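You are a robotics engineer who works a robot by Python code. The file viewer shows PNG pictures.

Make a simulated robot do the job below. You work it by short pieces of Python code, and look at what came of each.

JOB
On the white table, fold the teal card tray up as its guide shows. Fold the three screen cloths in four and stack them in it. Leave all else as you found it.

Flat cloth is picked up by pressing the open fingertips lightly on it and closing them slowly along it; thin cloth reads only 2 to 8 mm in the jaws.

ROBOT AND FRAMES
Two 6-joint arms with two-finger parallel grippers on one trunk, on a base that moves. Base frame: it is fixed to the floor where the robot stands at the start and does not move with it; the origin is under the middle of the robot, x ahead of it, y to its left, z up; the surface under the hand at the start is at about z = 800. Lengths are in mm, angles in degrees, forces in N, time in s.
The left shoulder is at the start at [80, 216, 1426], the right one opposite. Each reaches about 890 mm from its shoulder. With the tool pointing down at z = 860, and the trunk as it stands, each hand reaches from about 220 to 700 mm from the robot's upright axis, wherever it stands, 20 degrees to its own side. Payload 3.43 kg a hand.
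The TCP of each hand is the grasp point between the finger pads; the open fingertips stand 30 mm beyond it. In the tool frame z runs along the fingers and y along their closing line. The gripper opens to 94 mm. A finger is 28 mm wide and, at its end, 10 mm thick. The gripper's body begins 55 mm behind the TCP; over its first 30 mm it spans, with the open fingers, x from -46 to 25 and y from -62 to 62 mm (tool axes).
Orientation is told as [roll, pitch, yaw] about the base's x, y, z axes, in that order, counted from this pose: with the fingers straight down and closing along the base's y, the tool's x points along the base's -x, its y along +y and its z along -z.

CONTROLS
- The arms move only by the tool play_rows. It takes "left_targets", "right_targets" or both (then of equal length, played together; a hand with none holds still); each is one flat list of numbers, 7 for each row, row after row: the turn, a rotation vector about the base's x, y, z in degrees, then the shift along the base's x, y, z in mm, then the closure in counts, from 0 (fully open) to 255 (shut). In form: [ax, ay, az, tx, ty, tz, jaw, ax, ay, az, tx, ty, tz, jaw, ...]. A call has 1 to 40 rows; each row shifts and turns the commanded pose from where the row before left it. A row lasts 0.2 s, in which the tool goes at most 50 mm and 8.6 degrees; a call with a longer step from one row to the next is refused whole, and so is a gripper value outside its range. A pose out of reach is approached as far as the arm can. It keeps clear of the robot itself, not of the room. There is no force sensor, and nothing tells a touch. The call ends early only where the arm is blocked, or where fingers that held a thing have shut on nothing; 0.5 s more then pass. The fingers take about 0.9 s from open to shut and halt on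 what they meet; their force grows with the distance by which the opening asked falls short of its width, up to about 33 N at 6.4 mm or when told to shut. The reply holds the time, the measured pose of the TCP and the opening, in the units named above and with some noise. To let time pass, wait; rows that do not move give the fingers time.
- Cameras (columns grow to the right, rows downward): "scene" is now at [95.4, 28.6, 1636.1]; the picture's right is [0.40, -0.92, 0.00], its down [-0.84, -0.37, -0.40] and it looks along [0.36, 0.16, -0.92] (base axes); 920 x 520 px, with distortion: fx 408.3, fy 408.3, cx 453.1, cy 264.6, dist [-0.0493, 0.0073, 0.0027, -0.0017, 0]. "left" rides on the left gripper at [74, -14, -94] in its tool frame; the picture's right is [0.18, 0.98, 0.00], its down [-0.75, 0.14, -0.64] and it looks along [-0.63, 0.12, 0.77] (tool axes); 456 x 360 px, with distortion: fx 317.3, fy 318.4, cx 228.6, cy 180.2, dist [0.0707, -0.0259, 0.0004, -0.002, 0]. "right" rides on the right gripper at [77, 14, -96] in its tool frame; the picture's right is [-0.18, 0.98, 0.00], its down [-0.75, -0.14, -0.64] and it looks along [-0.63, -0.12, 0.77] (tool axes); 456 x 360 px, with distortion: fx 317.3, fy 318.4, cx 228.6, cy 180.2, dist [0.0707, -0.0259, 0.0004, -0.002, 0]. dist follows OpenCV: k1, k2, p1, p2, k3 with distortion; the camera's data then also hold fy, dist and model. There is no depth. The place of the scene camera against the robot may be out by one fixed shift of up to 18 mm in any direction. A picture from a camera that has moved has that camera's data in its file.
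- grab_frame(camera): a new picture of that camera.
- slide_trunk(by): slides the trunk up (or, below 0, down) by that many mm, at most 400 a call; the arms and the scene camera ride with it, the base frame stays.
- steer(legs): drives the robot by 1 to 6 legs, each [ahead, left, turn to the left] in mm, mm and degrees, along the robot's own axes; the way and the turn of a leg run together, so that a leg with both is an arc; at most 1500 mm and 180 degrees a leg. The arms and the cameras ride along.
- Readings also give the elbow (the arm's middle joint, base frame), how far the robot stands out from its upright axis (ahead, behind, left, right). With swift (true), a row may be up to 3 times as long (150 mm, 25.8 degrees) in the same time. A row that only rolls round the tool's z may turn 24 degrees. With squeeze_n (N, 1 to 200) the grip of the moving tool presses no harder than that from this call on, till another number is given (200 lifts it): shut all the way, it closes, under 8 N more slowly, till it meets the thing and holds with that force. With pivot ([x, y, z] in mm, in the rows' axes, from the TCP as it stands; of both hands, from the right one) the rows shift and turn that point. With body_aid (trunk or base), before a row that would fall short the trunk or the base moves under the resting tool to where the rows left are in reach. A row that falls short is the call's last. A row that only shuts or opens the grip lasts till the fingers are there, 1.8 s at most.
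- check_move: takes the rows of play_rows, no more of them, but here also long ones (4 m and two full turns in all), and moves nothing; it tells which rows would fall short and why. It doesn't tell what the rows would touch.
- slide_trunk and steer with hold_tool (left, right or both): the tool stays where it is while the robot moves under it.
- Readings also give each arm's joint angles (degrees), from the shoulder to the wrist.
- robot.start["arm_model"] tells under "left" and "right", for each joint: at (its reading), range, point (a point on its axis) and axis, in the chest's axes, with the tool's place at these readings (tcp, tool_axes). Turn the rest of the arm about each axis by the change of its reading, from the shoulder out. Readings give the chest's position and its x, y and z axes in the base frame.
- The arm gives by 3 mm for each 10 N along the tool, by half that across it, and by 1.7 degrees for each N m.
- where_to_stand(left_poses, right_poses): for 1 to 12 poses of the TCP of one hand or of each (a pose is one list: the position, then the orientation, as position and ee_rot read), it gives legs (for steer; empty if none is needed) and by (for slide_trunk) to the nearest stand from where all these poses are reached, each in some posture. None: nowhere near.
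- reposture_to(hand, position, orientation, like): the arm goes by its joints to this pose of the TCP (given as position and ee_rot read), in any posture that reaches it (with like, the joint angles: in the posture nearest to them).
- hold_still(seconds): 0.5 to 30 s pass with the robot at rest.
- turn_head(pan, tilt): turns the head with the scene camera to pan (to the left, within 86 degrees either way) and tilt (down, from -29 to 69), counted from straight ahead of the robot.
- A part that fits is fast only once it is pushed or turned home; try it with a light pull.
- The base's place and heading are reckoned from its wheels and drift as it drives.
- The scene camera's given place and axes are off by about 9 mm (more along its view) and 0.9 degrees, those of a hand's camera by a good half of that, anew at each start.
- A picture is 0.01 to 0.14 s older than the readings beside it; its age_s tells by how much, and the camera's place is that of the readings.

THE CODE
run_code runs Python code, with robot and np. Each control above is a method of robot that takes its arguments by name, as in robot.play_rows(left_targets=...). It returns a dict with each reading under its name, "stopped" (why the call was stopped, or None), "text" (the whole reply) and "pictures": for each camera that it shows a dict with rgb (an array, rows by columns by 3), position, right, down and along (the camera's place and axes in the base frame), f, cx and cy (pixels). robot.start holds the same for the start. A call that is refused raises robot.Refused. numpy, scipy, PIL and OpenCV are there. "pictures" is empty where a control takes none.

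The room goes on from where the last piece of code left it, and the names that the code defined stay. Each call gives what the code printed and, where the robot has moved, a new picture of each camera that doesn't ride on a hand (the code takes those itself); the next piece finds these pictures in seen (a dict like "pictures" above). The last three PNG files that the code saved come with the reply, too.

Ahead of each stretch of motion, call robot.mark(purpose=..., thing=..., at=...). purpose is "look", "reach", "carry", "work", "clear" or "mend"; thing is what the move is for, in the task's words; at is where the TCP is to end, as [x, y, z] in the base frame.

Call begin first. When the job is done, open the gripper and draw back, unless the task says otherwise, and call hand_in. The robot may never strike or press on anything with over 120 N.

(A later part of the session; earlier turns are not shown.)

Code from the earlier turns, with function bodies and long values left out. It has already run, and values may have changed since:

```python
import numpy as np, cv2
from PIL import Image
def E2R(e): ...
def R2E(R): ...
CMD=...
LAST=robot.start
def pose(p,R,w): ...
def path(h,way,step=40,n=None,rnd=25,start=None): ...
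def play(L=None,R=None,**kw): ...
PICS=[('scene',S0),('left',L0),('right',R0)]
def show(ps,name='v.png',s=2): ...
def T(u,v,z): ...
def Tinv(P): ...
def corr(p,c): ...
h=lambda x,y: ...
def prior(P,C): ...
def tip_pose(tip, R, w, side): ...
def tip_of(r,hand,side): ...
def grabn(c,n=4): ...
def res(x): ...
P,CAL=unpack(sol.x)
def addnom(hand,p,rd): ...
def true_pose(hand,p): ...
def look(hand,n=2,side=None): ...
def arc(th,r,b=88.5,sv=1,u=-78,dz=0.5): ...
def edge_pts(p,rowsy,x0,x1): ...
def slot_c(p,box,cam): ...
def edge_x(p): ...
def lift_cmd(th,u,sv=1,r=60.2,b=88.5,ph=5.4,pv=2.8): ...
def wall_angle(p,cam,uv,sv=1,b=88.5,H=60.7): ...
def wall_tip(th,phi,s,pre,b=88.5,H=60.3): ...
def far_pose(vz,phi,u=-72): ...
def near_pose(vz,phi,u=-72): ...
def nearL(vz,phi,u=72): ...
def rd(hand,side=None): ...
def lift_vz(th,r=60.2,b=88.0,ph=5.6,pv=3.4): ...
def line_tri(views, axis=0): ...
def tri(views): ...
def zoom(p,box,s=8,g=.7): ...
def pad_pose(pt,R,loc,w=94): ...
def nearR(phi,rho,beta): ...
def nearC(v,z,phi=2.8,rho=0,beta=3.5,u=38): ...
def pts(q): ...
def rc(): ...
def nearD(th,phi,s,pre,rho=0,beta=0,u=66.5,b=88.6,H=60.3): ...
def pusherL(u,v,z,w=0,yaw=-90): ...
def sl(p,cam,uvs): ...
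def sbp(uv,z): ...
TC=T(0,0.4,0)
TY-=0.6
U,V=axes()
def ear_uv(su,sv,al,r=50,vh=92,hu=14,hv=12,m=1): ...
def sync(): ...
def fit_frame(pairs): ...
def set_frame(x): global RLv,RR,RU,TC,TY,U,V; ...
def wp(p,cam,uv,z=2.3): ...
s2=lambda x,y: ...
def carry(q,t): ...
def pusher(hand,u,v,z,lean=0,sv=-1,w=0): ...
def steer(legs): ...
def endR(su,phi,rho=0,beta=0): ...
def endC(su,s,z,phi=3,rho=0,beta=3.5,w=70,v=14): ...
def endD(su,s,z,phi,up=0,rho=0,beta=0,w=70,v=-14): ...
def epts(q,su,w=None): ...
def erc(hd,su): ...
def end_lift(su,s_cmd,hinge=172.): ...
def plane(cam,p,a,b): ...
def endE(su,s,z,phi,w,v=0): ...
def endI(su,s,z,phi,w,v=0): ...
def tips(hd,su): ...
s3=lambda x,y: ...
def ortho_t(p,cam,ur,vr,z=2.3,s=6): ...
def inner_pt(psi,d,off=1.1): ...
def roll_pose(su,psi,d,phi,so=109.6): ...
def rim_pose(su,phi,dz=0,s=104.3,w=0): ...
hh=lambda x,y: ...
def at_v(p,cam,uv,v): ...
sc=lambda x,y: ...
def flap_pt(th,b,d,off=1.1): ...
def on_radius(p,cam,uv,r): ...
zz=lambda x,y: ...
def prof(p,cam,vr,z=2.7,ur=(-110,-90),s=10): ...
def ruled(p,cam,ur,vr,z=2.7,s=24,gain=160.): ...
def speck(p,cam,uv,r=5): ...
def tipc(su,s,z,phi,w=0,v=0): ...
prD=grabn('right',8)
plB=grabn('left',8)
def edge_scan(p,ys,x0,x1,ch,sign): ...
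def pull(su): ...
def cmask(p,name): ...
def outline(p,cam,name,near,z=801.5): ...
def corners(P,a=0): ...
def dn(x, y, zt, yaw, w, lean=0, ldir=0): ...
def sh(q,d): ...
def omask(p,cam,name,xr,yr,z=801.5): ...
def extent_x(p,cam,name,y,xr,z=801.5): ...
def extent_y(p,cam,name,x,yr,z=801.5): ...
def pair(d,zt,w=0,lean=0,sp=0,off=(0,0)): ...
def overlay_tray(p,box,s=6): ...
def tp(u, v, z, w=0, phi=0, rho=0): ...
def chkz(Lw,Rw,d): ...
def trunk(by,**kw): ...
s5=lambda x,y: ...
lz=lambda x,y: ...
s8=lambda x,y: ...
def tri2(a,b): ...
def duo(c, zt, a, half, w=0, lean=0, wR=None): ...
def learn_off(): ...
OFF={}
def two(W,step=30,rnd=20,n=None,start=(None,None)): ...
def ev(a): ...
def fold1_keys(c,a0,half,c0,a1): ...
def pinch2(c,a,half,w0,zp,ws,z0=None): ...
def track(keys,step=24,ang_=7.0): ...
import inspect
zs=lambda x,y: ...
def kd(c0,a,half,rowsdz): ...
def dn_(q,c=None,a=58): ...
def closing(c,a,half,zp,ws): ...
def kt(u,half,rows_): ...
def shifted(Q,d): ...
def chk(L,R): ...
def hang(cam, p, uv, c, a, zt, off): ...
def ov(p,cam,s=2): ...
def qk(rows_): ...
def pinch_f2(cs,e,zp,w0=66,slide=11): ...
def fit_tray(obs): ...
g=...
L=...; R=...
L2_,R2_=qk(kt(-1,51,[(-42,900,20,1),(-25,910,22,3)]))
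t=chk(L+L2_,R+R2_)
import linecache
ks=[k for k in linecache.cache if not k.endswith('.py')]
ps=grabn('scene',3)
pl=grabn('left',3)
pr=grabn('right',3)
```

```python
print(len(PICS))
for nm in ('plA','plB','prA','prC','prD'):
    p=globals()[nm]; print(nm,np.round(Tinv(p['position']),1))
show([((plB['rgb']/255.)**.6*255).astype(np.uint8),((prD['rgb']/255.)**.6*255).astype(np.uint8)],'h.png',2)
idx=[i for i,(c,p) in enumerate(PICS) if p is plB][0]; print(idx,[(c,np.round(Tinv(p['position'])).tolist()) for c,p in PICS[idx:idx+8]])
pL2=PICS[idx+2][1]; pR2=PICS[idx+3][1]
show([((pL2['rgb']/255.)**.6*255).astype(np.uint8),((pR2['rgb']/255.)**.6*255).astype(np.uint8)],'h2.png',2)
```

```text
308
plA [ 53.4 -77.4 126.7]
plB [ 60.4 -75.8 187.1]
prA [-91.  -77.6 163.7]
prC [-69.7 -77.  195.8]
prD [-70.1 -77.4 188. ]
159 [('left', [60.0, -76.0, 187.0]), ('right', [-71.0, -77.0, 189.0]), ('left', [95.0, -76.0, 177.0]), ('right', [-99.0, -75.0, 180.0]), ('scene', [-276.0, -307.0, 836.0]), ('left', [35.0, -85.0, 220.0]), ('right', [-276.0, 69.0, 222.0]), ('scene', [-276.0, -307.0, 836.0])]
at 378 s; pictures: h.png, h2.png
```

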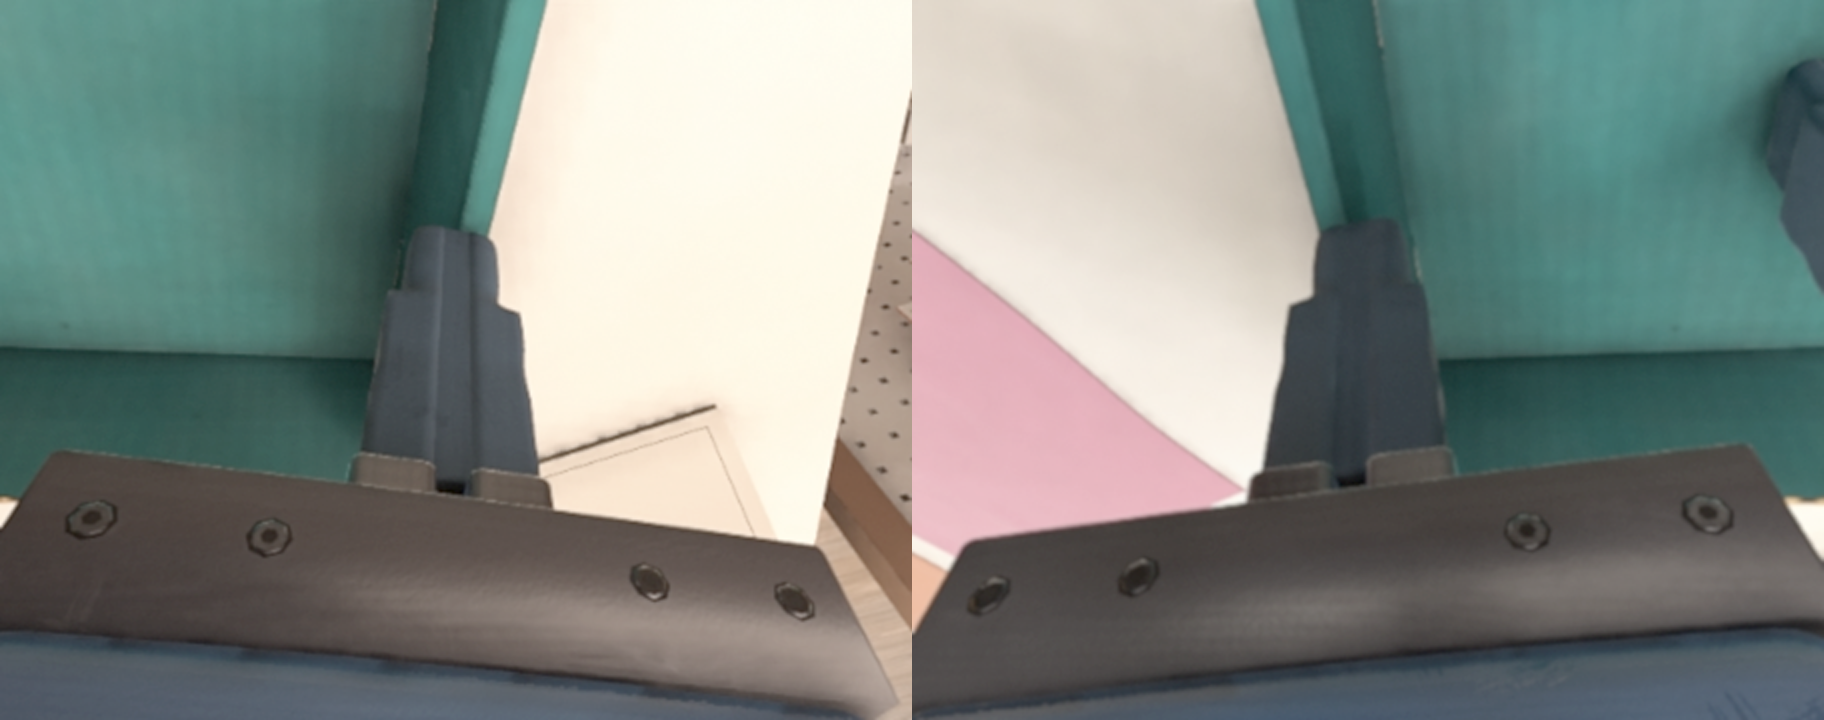

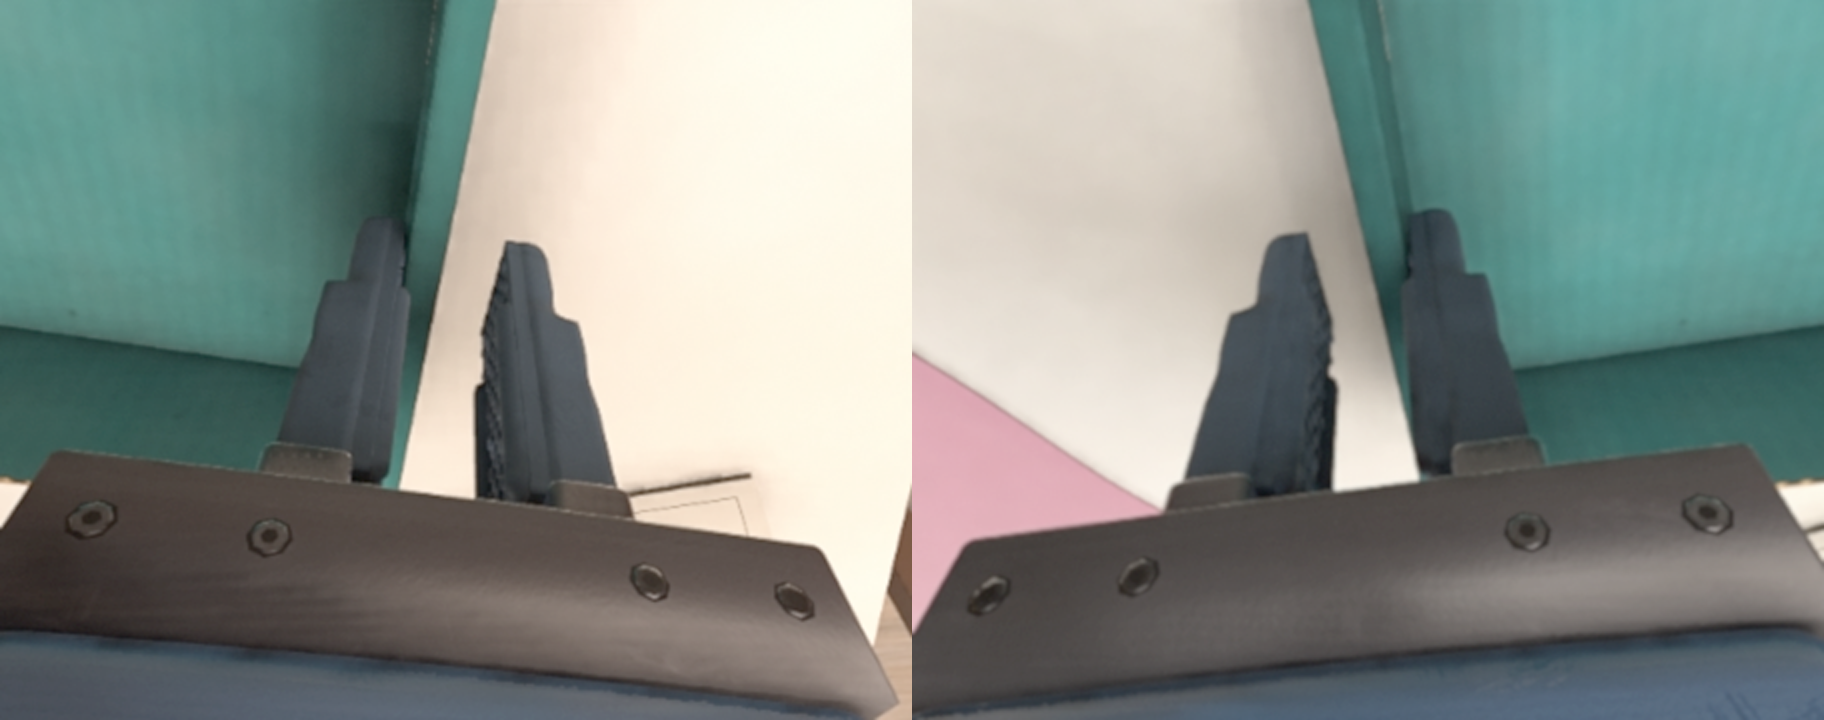

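```python
print(np.round(Tinv(np.array(LAST['left_position'])),1),np.round(Tinv(np.array(LAST['right_position'])),1))
set_frame([*(TC+3*V-1*U)[:2],TY])
learn_off()
def off(hd,q): return pose(q['p']-OFF[hd][0],OFF[hd][1].T@q['R'],q['w'])
def tq(hd,u,v,z,yaw,w,lean=0,ldir=0): return off(hd,dn(*T(u,v,0)[:2],800+z,TY+yaw,w,lean,TY+ldir))
Lw=[tq('left',80,-22,112,-85,30),tq('left',108,-10,112,-45,55),off('left',tp(128,0,100,80,8))]
Rw=[tq('right',-52,-20,105,90,30),tq('right',-45,-5,85,90,45),tq('right',-36,4,58,90,50)]
L=path('left',Lw,n=14,rnd=15); R=path('right',Rw,n=14,rnd=15)
print(chk(L,R))
for a,b in zip(L,R): print(np.round(Tinv(a['p'])),np.round(R2E(a['R'])[2]-TY),np.round(Tinv(b['p'])))
```

```text
[ 47.2 -25.4 141. ] [-53.2 -26.2 140.7]
every row is in reach
[ 67. -24. 140.] -87.0 [-52. -29. 135.]
[ 84. -20. 140.] -80.0 [-52. -25. 133.]
[ 88. -18. 140.] -73.0 [-51. -21. 129.]
[ 93. -16. 140.] -66.0 [-50. -18. 126.]
[ 98. -14. 140.] -59.0 [-49. -14. 122.]
[103. -12. 140.] -52.0 [-47. -12. 118.]
[108. -10. 140.] -45.0 [-46.  -9. 114.]
[112.  -8. 138.] -38.0 [-44.  -7. 109.]
[116.  -6. 136.] -31.0 [-43.  -5. 105.]
[119.  -5. 135.] -24.0 [-41.  -3. 100.]
[123.  -3. 133.] -17.0 [-40.  -1.  95.]
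[127.  -2. 131.] -10.0 [-38.   0.  91.]
[130.  -0. 129.] -3.0 [-37.   2.  86.]
[132.   0. 128.] 0.0 [-36.   3.  84.]
at 378 s; pictures: scene
```

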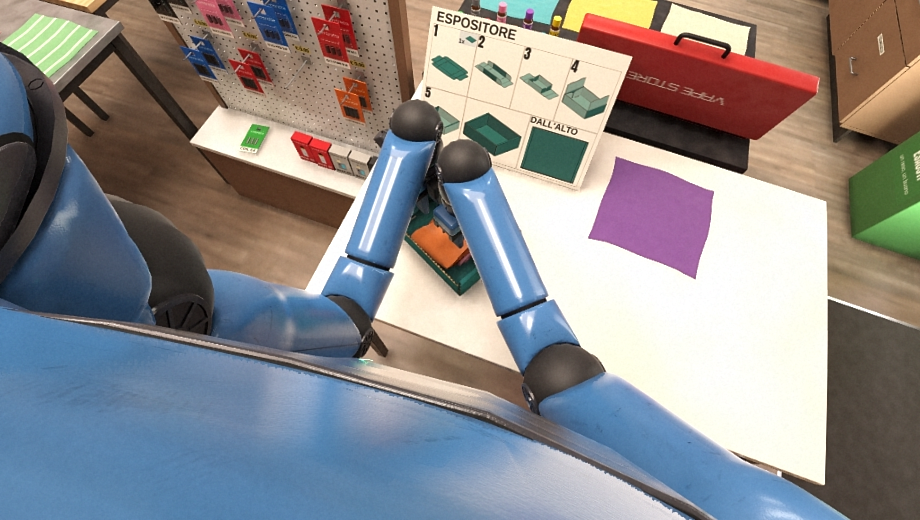

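```python
robot.mark(purpose='mend',thing='left inner wall of the teal card tray',at=[float(x) for x in L[-1]['p']])
r=play(L,R)
pl=grabn('left',4); pr=grabn('right',4); ps=grabn('scene',4)
gm=lambda p,g_=.7:((p['rgb']/255.)**g_*255).astype(np.uint8)
show([gm(pl),gm(pr)],'h.png',2); Image.fromarray(zoom(ps,(350,130,530,310),5,.9)).save('z.png')
```

```text
t 381.8 stopped: None
  left [485.8 277.7 929.2] [-8.0, -0.1, -23.8] w 81.0 err [-0.3 -0.1  1.2] aerr 0.3
  right [422.5 121.8 887.9] [0.0, -0.1, 66.4] w 50.0 err [ 1.6 -0.8  4.1] aerr 0.5
at 382 s; pictures: scene, h.png, z.png
```

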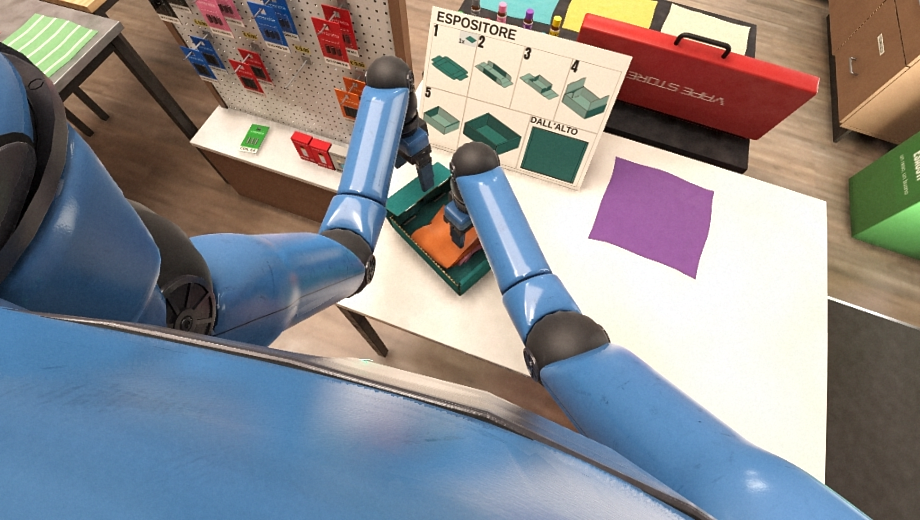

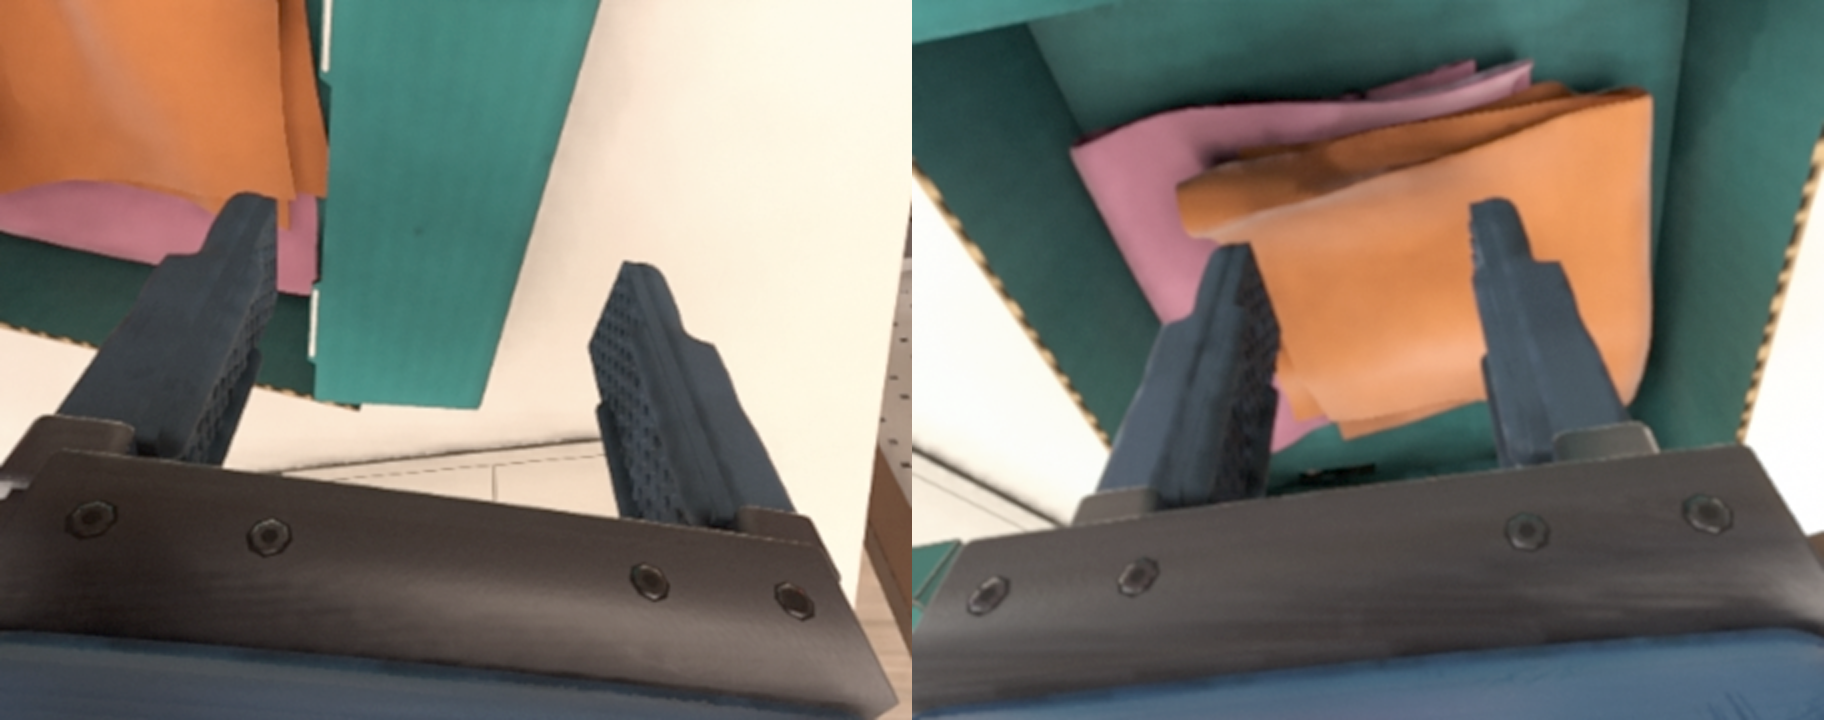

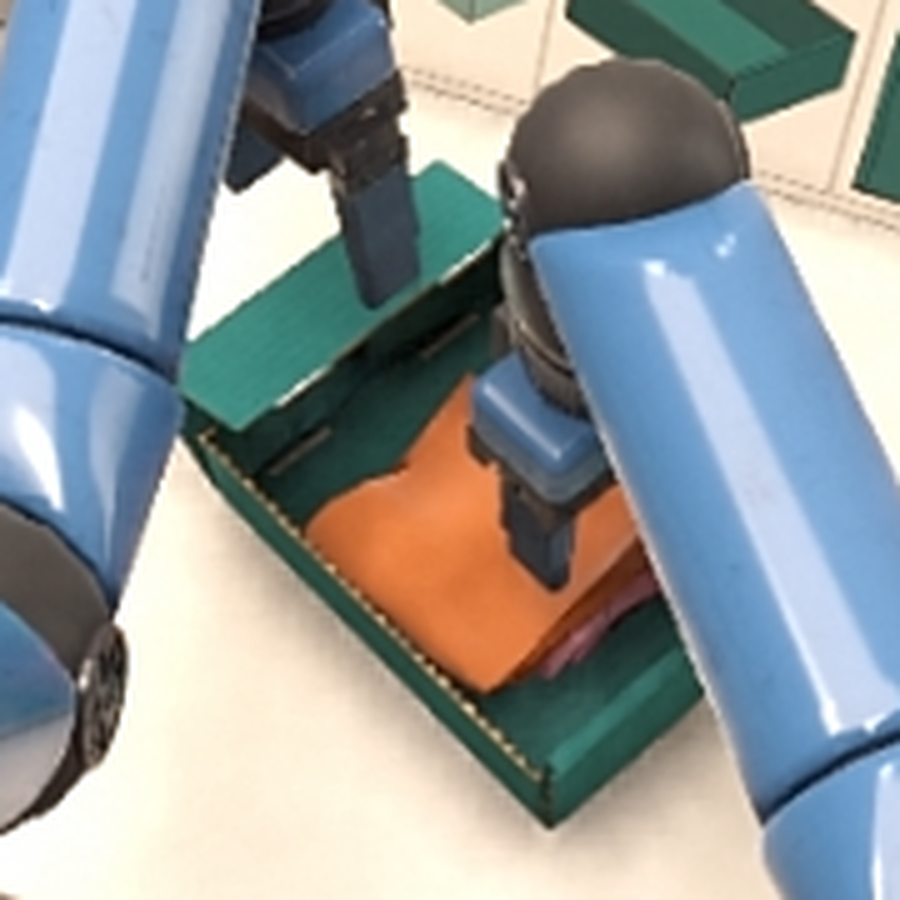

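```python
plp=[p for c,p in PICS if c=='left'][-2]; prp=[p for c,p in PICS if c=='right'][-2]
z5=lambda x,y:(350+(x+.5)/5-.5,130+(y+.5)/5-.5)
print('edge far corner',np.round(Tinv(tri([('left',pl,h(315,400)),('left',plp,h(857,129))])),1))
print('edge near corner',np.round(Tinv(tri([('scene',ps,z5(236,430)),('left',plp,h(243,12))])),1))
print('rim far corner',np.round(Tinv(tri([('left',pl,h(478,408)),('scene',ps,z5(440,160))])),1))
print('edge line',line_tri([('left',pl,[h(331,100),h(322,260),h(315,395)]),('left',plp,[h(260,15),h(520,66),h(850,128)])],axis=1))
print('rim line',line_tri([('left',pl,[h(600,2),h(545,190),h(486,390)]),('scene',ps,[z5(200,338),z5(320,250),z5(430,163)])],axis=1))
print('orange top far-left',np.round(Tinv(tri([('left',pl,h(295,199)),('right',pr,hh(1311,426)),('left',plp,h(618,125))])),1))
print('orange 2nd far-left',np.round(Tinv(tri([('left',pl,h(289,229)),('right',pr,hh(1294,421)),('left',plp,h(652,138))])),1))
print('orange low far-left',np.round(Tinv(tri([('right',pr,hh(1345,439)),('scene',ps,z5(473,374))])),1))
print('orange near-left',np.round(Tinv(tri([('scene',ps,z5(308,520)),('left',plp,h(291,74))])),1))
print('orange near-right',np.round(Tinv(tri([('scene',ps,z5(489,691)),('right',pr,hh(1652,95))])),1))
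print('roll end',np.round(Tinv(tri([('right',prp,hh(1152,180)),('right',pr,hh(1177,187))])),1))
print('slots',np.round(Tinv(wp(ps,'scene',z5(300,452),1.5)),1),np.round(Tinv(wp(ps,'scene',z5(450,337),1.5)),1),np.round(Tinv(wp(pr,'right',hh(1340,472),2.7)),1))
print('walls',[np.round(Tinv(wp(pr,'right',hh(*q),63)),1) for q in ((920,165),(1105,440),(1817,150),(1745,435))],np.round(Tinv(wp(pl,'left',h(358,407),63)),1))
```

```text
edge far corner [87.8 82.7 71.4]
edge near corner [ 88.5 -81.5  78.2]
rim far corner [148.2  83.1  55. ]
edge line [ 60.8035432  -28.09615671]
rim line [148.80577114  54.73707823]
orange top far-left [58.6 41.7 10.7]
orange 2nd far-left [56.5 52.9 11. ]
orange low far-left [75.1 36.5  7.3]
orange near-left [ 59.6 -75.5  28.8]
orange near-right [-53.1 -69.8  26.4]
roll end [-55.4  51.3  36.1]
slots [100.5 -47.1   1.5] [100.2  44.9   1.5] [100.5  44.1   2.7]
walls [array([-80.5,  89.3,  63. ]), array([ 3.1, 90.2, 63. ]), array([-50.1, -90. ,  63. ]), array([ 35.1, -91.7,  63. ])] [103.3  89.5  63. ]
at 382 s; pictures: none, as the robot has not moved
```

```python
learn_off()
def tips_now(hd):
    R_=E2R(LAST[hd+'_ee_rot']); p=np.array(LAST[hd+'_position']); w=LAST[hd+'_width']
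    return [np.round(Tinv(p+R_@np.array([0,k*w/2,30])),1).tolist() for k in (1,-1)],w
oL=lambda q:off('left',q)
Rp=[tq('right',u,4,z,90,50) for u,z in ((-36,46),(-37,34),(-41,23),(-44,15),(-45,10),(-45,8),(-45,8))]
def on_outer(al,d=55.,gap=1.4):
    a=np.radians(al); return np.array([108,1.4])+d*np.array([np.sin(a),np.cos(a)])+gap*np.array([np.cos(a),-np.sin(a)])
La=path('left',[oL(endE(1,163,70,22,66)),oL(endE(1,160,46,30,58))],n=7,rnd=10)
Lb=[oL(endE(1,152,43,30,56))]+[oL(endE(1,*on_outer(al),ph,w)) for al,ph,w in ((36,30,54),(29,30,54),(22,29,54),(15,28,54),(8,26,52),(3,23,50),(1,20,48))]
for q in La+Lb: print([np.round(Tinv(q['p']+OFF['left'][0]+q['R']@np.array([0,k*q['w']/2,30]))[[0,2]],1).tolist() for k in(1,-1)],end=' ')
print(); print(chk(La+Lb,Rp+[Rp[-1]]*len(Lb)))
```

```text
[[167.1, 90.5], [90.1, 103.8]] [[165.9, 83.9], [93.5, 101.2]] [[164.7, 77.7], [97.0, 98.5]] [[163.5, 71.7], [100.6, 95.5]] [[162.1, 62.3], [104.3, 88.6]] [[160.7, 51.4], [107.9, 79.5]] [[160.1, 46.0], [109.8, 74.9]] [[152.1, 43.0], [103.5, 70.9]] [[141.5, 45.1], [94.7, 72.0]] [[135.9, 48.8], [89.1, 75.8]] [[130.0, 51.9], [82.7, 78.0]] [[123.6, 54.2], [75.9, 79.5]] [[117.1, 55.7], [70.3, 78.4]] [[112.3, 56.3], [66.3, 75.7]] [[110.4, 56.4], [65.3, 72.7]] 
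every row is in reach
at 382 s; pictures: scene
```

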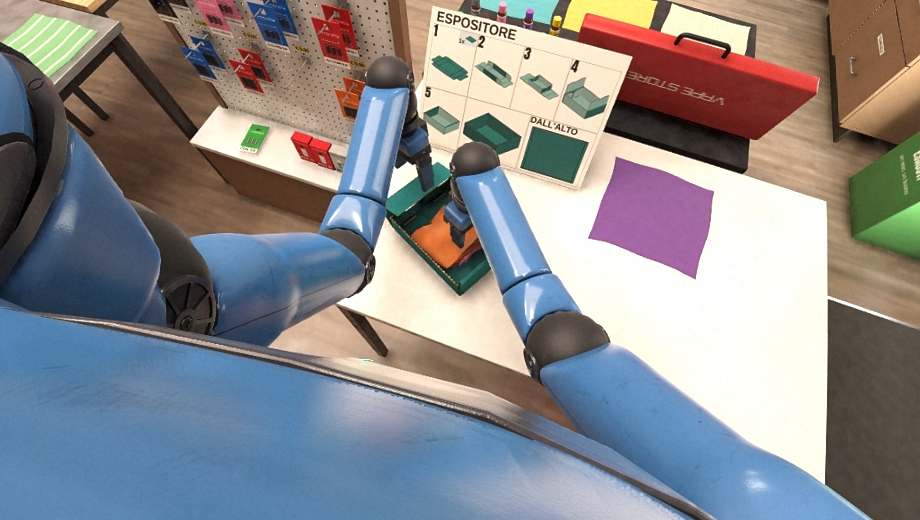

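```python
La=path('left',[oL(endE(1,163,70,23,68)),oL(endE(1,160,47,31,62))],n=7,rnd=10)
Lb=[oL(endE(1,152,43.5,31,61))]+[oL(endE(1,*on_outer(al),ph,w)) for al,ph,w in ((36,31,60),(29,30,58),(22,29,56),(15,28,54),(8,26,52),(3,23,50),(1,20,48))]
robot.mark(purpose='mend',thing='left end wall of the teal card tray',at=[float(x) for x in Lb[-1]['p']])
r=play(La+Lb,Rp)
print(tips_now('left'),tips_now('right'))
pl=grabn('left',3); pr=grabn('right',3); ps=grabn('scene',3)
show([gm(pl),gm(pr)],'h.png',2); Image.fromarray(zoom(ps,(350,130,530,310),5,.9)).save('z.png')
```

```text
t 385.1 stopped: None
  left [472.1 247.  893.3] [-19.8, 0.0, -23.5] w 47.9 err [-0.2  0.4  1.8] aerr 0.2
  right [418.9 114.5 840.5] [0.1, -0.3, 66.3] w 50.0 err [ 2.1 -0.1  6.6] aerr 0.8
([[110.9, -0.1, 57.0], [65.9, -0.0, 73.2]], 47.9) ([[-44.0, -20.9, 10.5], [-44.1, 29.1, 10.5]], 50.0)
at 385 s; pictures: scene, h.png, z.png
```

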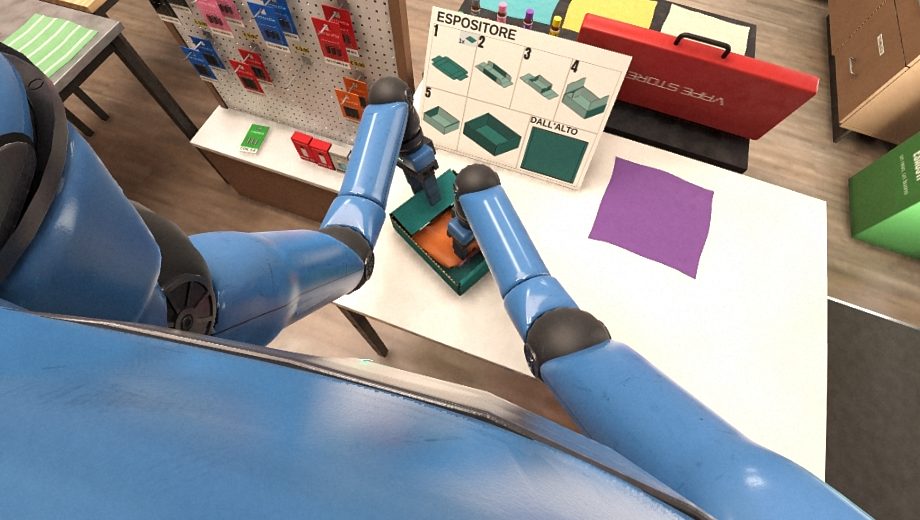

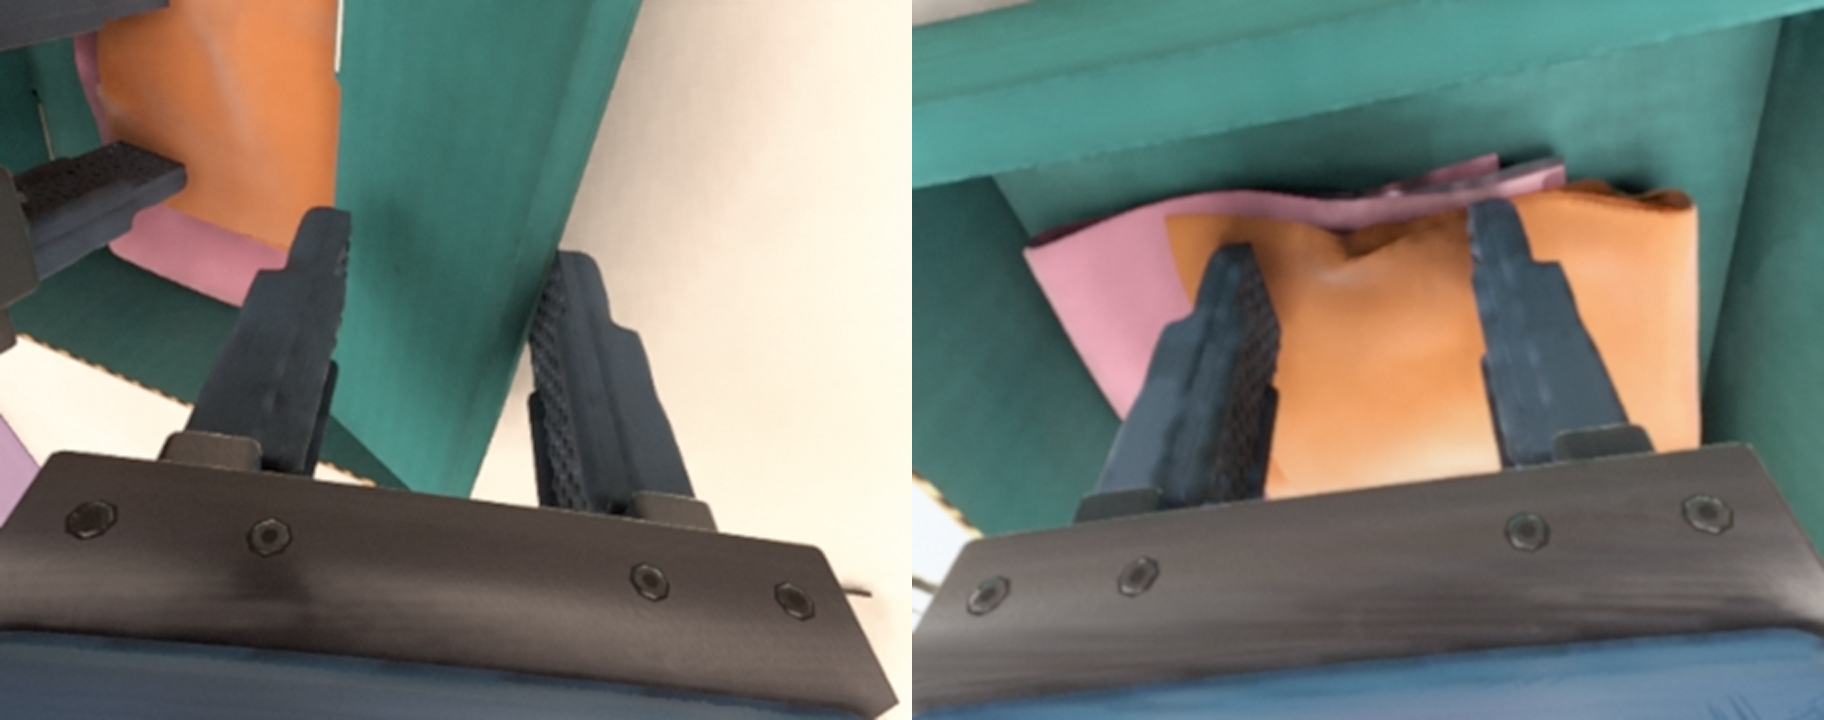

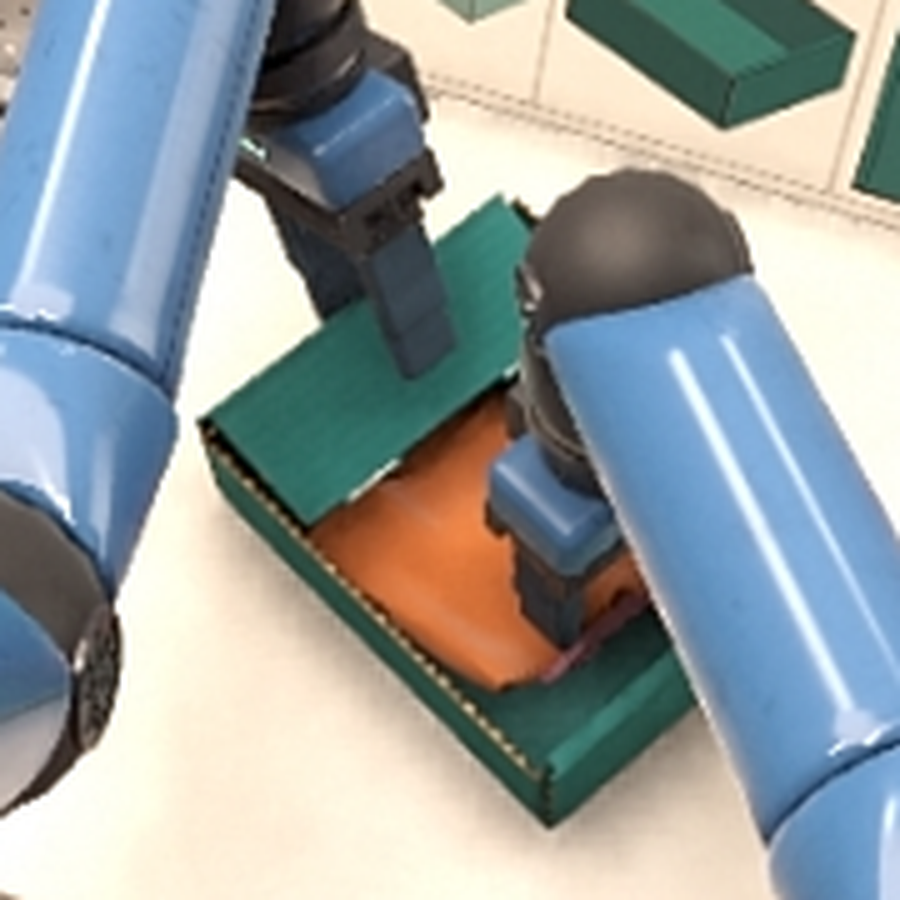

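```python
C=[endI(1,*a) for a in((66,67,16,46.5),(66,60,12,45.5),(66.5,55,10,45))]+[roll_pose(1,*a) for a in((209,41,8,111),(217,41.5,6,110.7),(225,41.5,4,110.7),(233,42,3,110.7),(241,42,2,110.7),(248,42,1.5,110.7),(255,42,1,110.7))]
C=[oL(q) for q in C]
Rp=[tq('right',-45,4,6.8,90,50)]
print(chk(C,Rp*len(C)))
robot.mark(purpose='mend',thing='left inner wall of the teal card tray',at=[float(x) for x in C[-1]['p']])
r=play(C,Rp)
print(tips_now('left'),tips_now('right'))
pl=grabn('left',4); pr=grabn('right',3); ps=grabn('scene',3)
show([gm(pl),gm(pr)],'h.png',2); Image.fromarray(zoom(ps,(350,130,530,310),5,.8)).save('z.png')
```

```text
every row is in reach
t 387.4 stopped: None
  left [471.9 247.4 855.4] [-1.2, 0.0, -23.6] w 20.9 err [-1.3 -1.1  2.3] aerr 0.4
  right [418.6 113.5 840.3] [0.1, -0.1, 66.3] w 50.0 err [ 1.8 -1.1  7.6] aerr 0.6
([[108.7, -0.4, 25.2], [87.8, -0.4, 25.6]], 20.9) ([[-45.1, -20.7, 10.3], [-45.2, 29.3, 10.3]], 50.0)
at 387 s; pictures: scene, h.png, z.png
```

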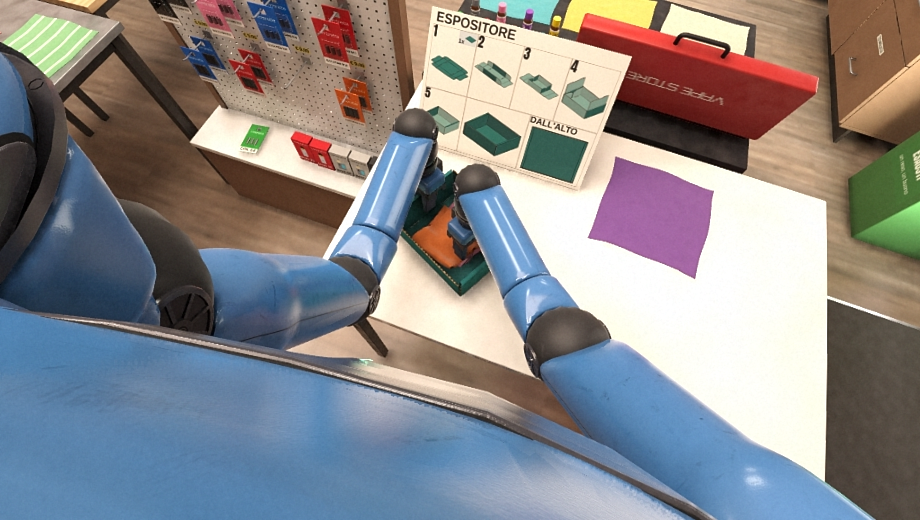

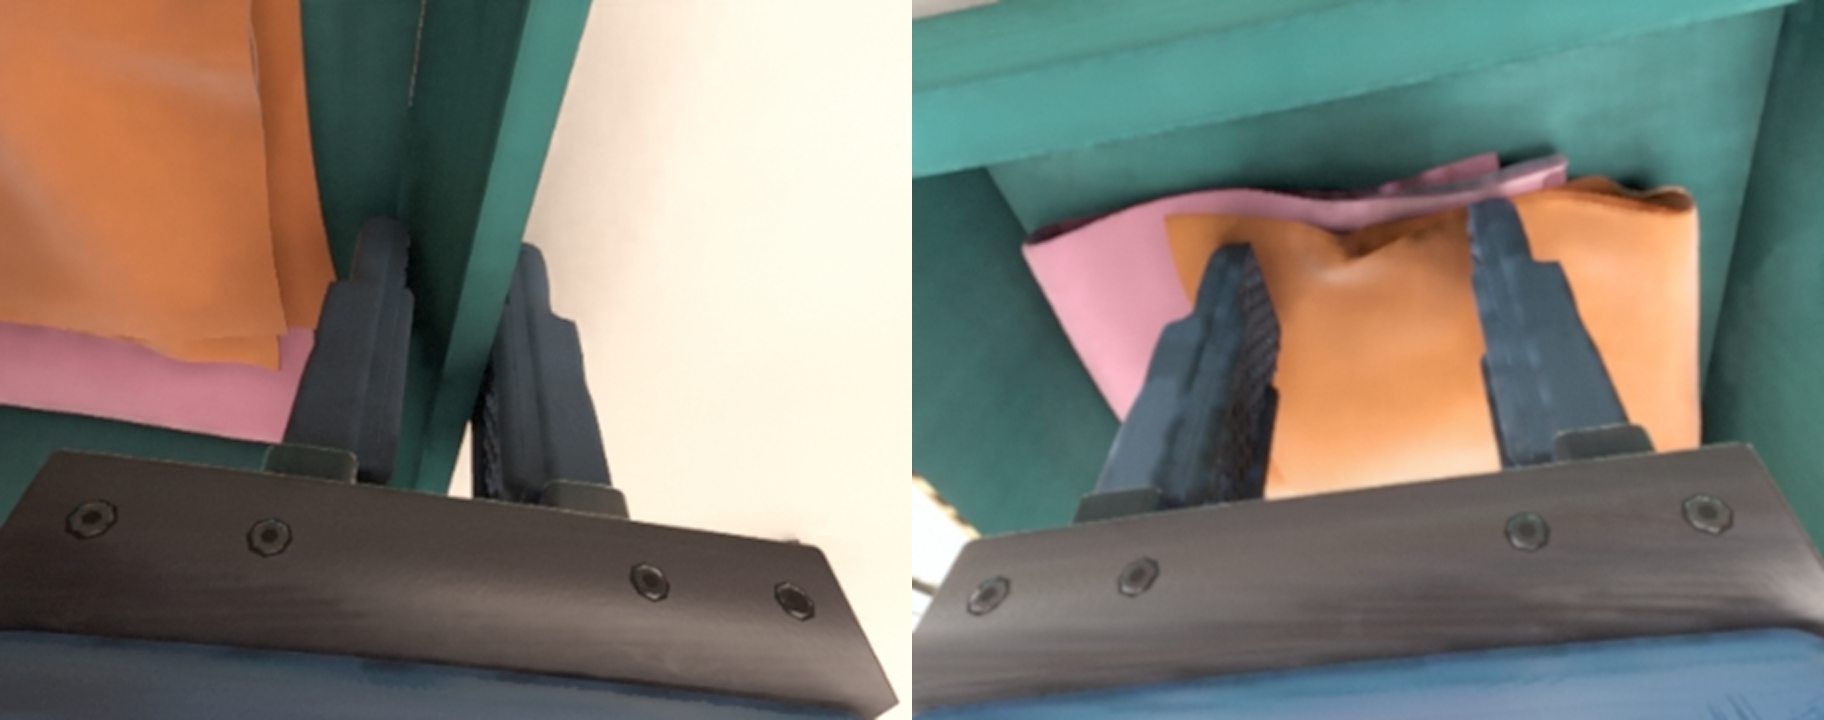

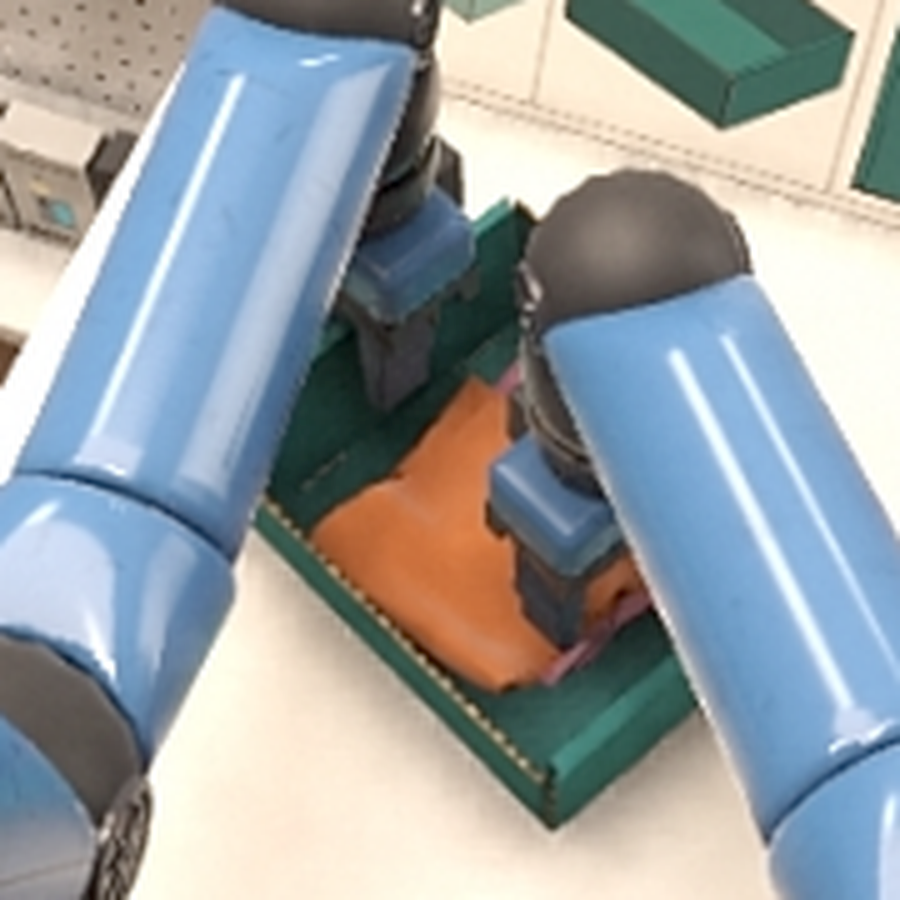

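```python
def ruled2(p,cam,ur,vr,z=2.7,s=20,gain=130.): return ruled(p,cam,ur,vr,z,s,gain)
pl=grabn('left',8)
Image.fromarray(ruled2(pl,'left',(72,112),(-62,-15))).save('z2.png')
for z in (66,68,70): print(z,'rim in',np.round(Tinv(wp(pl,'left',h(529,2),z)),1),np.round(Tinv(wp(pl,'left',h(440,380),z)),1),'out',np.round(Tinv(wp(pl,'left',h(591,2),z)),1),np.round(Tinv(wp(pl,'left',h(480,380),z)),1))
print(np.round(Tinv(corr(pl,CAL['left'])['position']),1))
```

```text
66 rim in [ 98.1 -69.1  66. ] [98.1 -2.2 66. ] out [105.9 -70.6  66. ] [105.8  -3.9  66. ]
68 rim in [ 97.9 -69.4  68. ] [97.9 -4.  68. ] out [105.5 -70.9  68. ] [105.4  -5.6  68. ]
70 rim in [ 97.6 -69.8  70. ] [97.6 -5.7 70. ] out [105.1 -71.2  70. ] [105.1  -7.4  70. ]
[ 88.  -85.6 160.2]
at 387 s; pictures: z2.png
```

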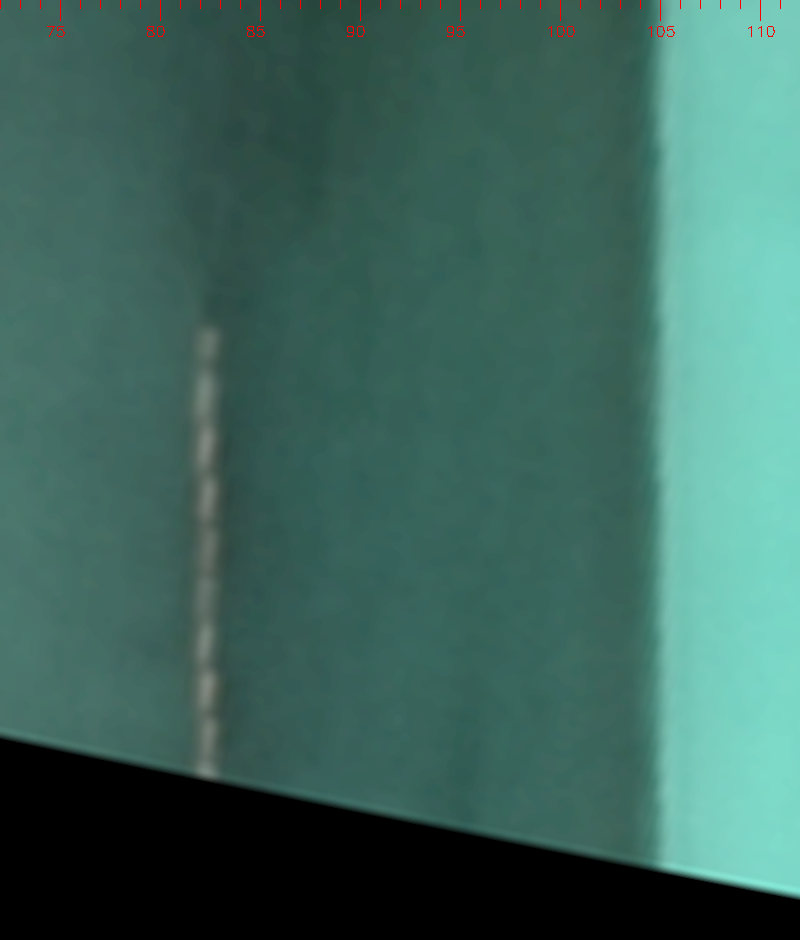

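```python
def tc(s,z,phi,w,v=0): return oL(pad_pose(T(s,v,z),endR(1,phi),(0,0,30),w))
# the reading now stands 1 mm in from the command, with the tray
D=[tc(s+1.1,z,ph,w) for s,z,ph,w in((100.2,24.5,.5,17),(102,24.5,0,13),(103.4,24.3,-.5,8.5),(103.6,22.5,-.5,8.5),(103.6,20.5,-.5,8.5))]
r=play(D,None)
print(tips_now('left'),tips_now('right'))
pl1=grabn('left',8); pr=grabn('right',3); ps=grabn('scene',3)
show([gm(pl1),gm(pr)],'h.png',2); Image.fromarray(ruled2(pl1,'left',(80,112),(-62,-15))).save('z2.png')
for z in (66,68): print(z,'rim in/out edges at top row')
```

```text
t 388.9 stopped: None
  left [473.4 251.7 855.7] [0.5, 0.0, -23.6] w 13.0 err [-1.5 -0.7  6.4] aerr 0.3
  right [418.4 114.4 840.6] [-0.1, -0.4, 66.3] w 50.0 err [ 1.6 -0.2  7.9] aerr 0.8
([[110.1, -0.8, 25.8], [97.1, -0.8, 25.6]], 13.0) ([[-44.2, -21.2, 10.6], [-44.3, 28.8, 10.6]], 50.0)
66 rim in/out edges at top row
68 rim in/out edges at top row
at 389 s; pictures: scene, h.png, z2.png
```

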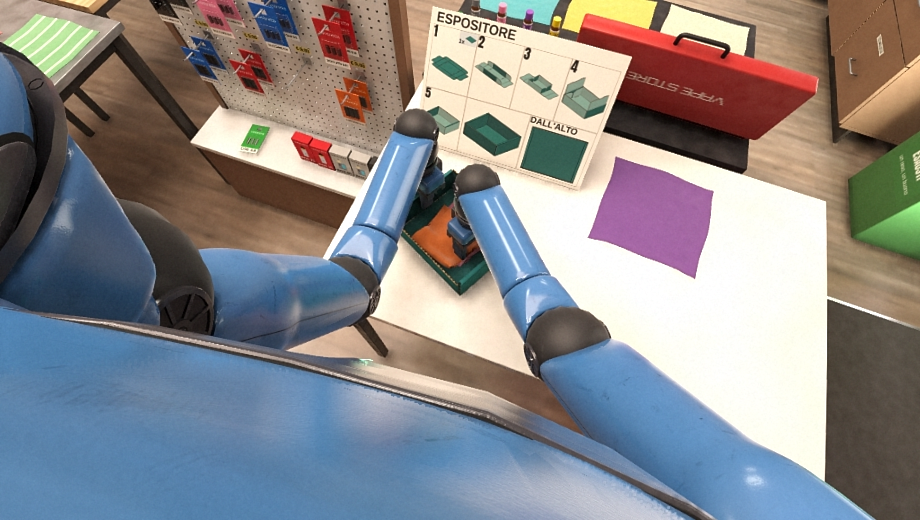

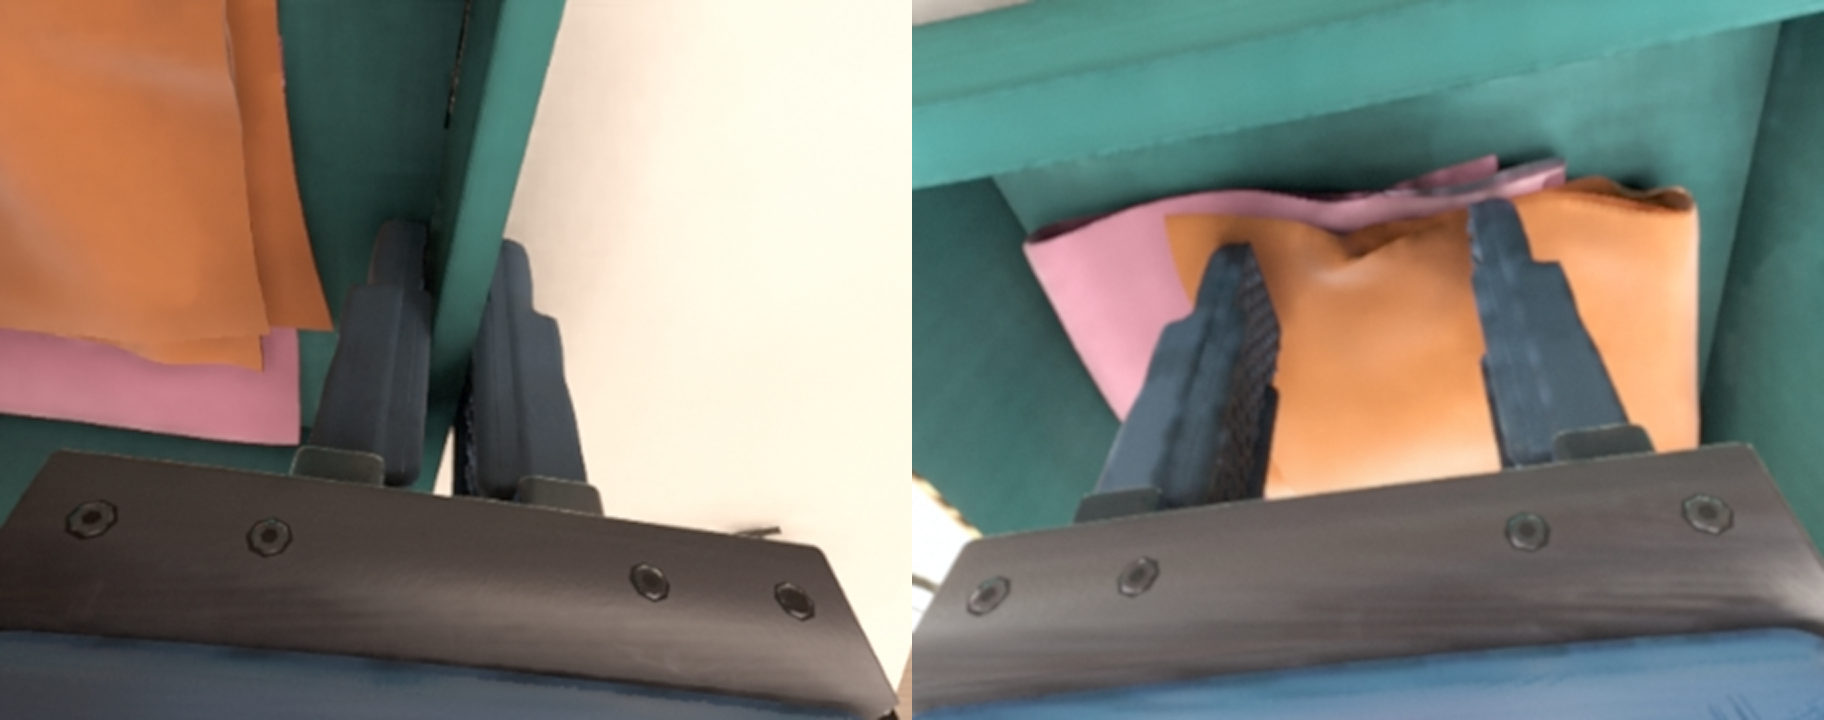

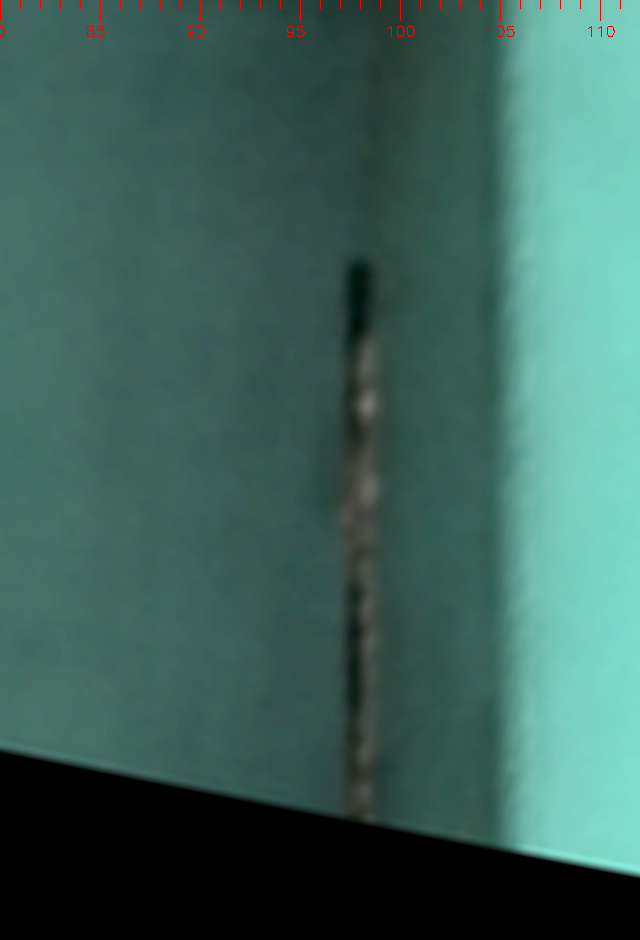

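```python
print(r['text'][:200])
H1=[tc(s+.8,z,ph,w) for s,z,ph,w in((103.4,24,-.5,8.5),(103.4,25.5,-.5,20),(103.4,36,-1.5,20),(103.2,53,-3.5,20),(103,70,-6,20),(102,77,-8,12),(99.3,76,-10,0),(98.8,73,-10,0))]
H2=[tc(s+.8,z,-10,0) for s,z in((99.2,68),(99.6,64),(100,60),(100.4,56.5),(100.4,56.5))]
print(chk(H1+H2,[CMD['right']]*13))
robot.mark(purpose='mend',thing='top of the left inner wall of the teal card tray',at=[float(x) for x in H2[-1]['p']])
r=play(H1,None); print(tips_now('left'))
pl2=grabn('left',8)
show([gm(pl2)],'h.png',2); Image.fromarray(np.hstack([ruled2(pl2,'left',(86,112),(-56,-15)),ruled2(pl2,'left',(86,112),(22,63))])).save('z2.png')
```

```text
time: 388.9
left_position: [473.4, 251.7, 855.7]
left_ee_rot: [0.5, 0.0, -23.6]
left_width: 13.0
left_joint angles: [8.4, 15.4, 0.0, 76.4, -0.4, -91.7, -31.4]
left_elbow: [159.0, 208.0, 1086.0]
right_
every row is in reach
t 391.9 stopped: None
  left [470.8 242.8 903.2] [9.8, -0.1, -23.6] w 0.0 err [-0.1 -0.4  1.9] aerr 0.4
  right [419.  114.9 840.4] [0.1, -0.3, 66.4] w 50.0 err [2.2 0.3 7.7] aerr 0.7
([[99.3, 0.5, 73.6], [99.3, 0.5, 73.6]], 0.0)
at 392 s; pictures: scene, h.png, z2.png
```

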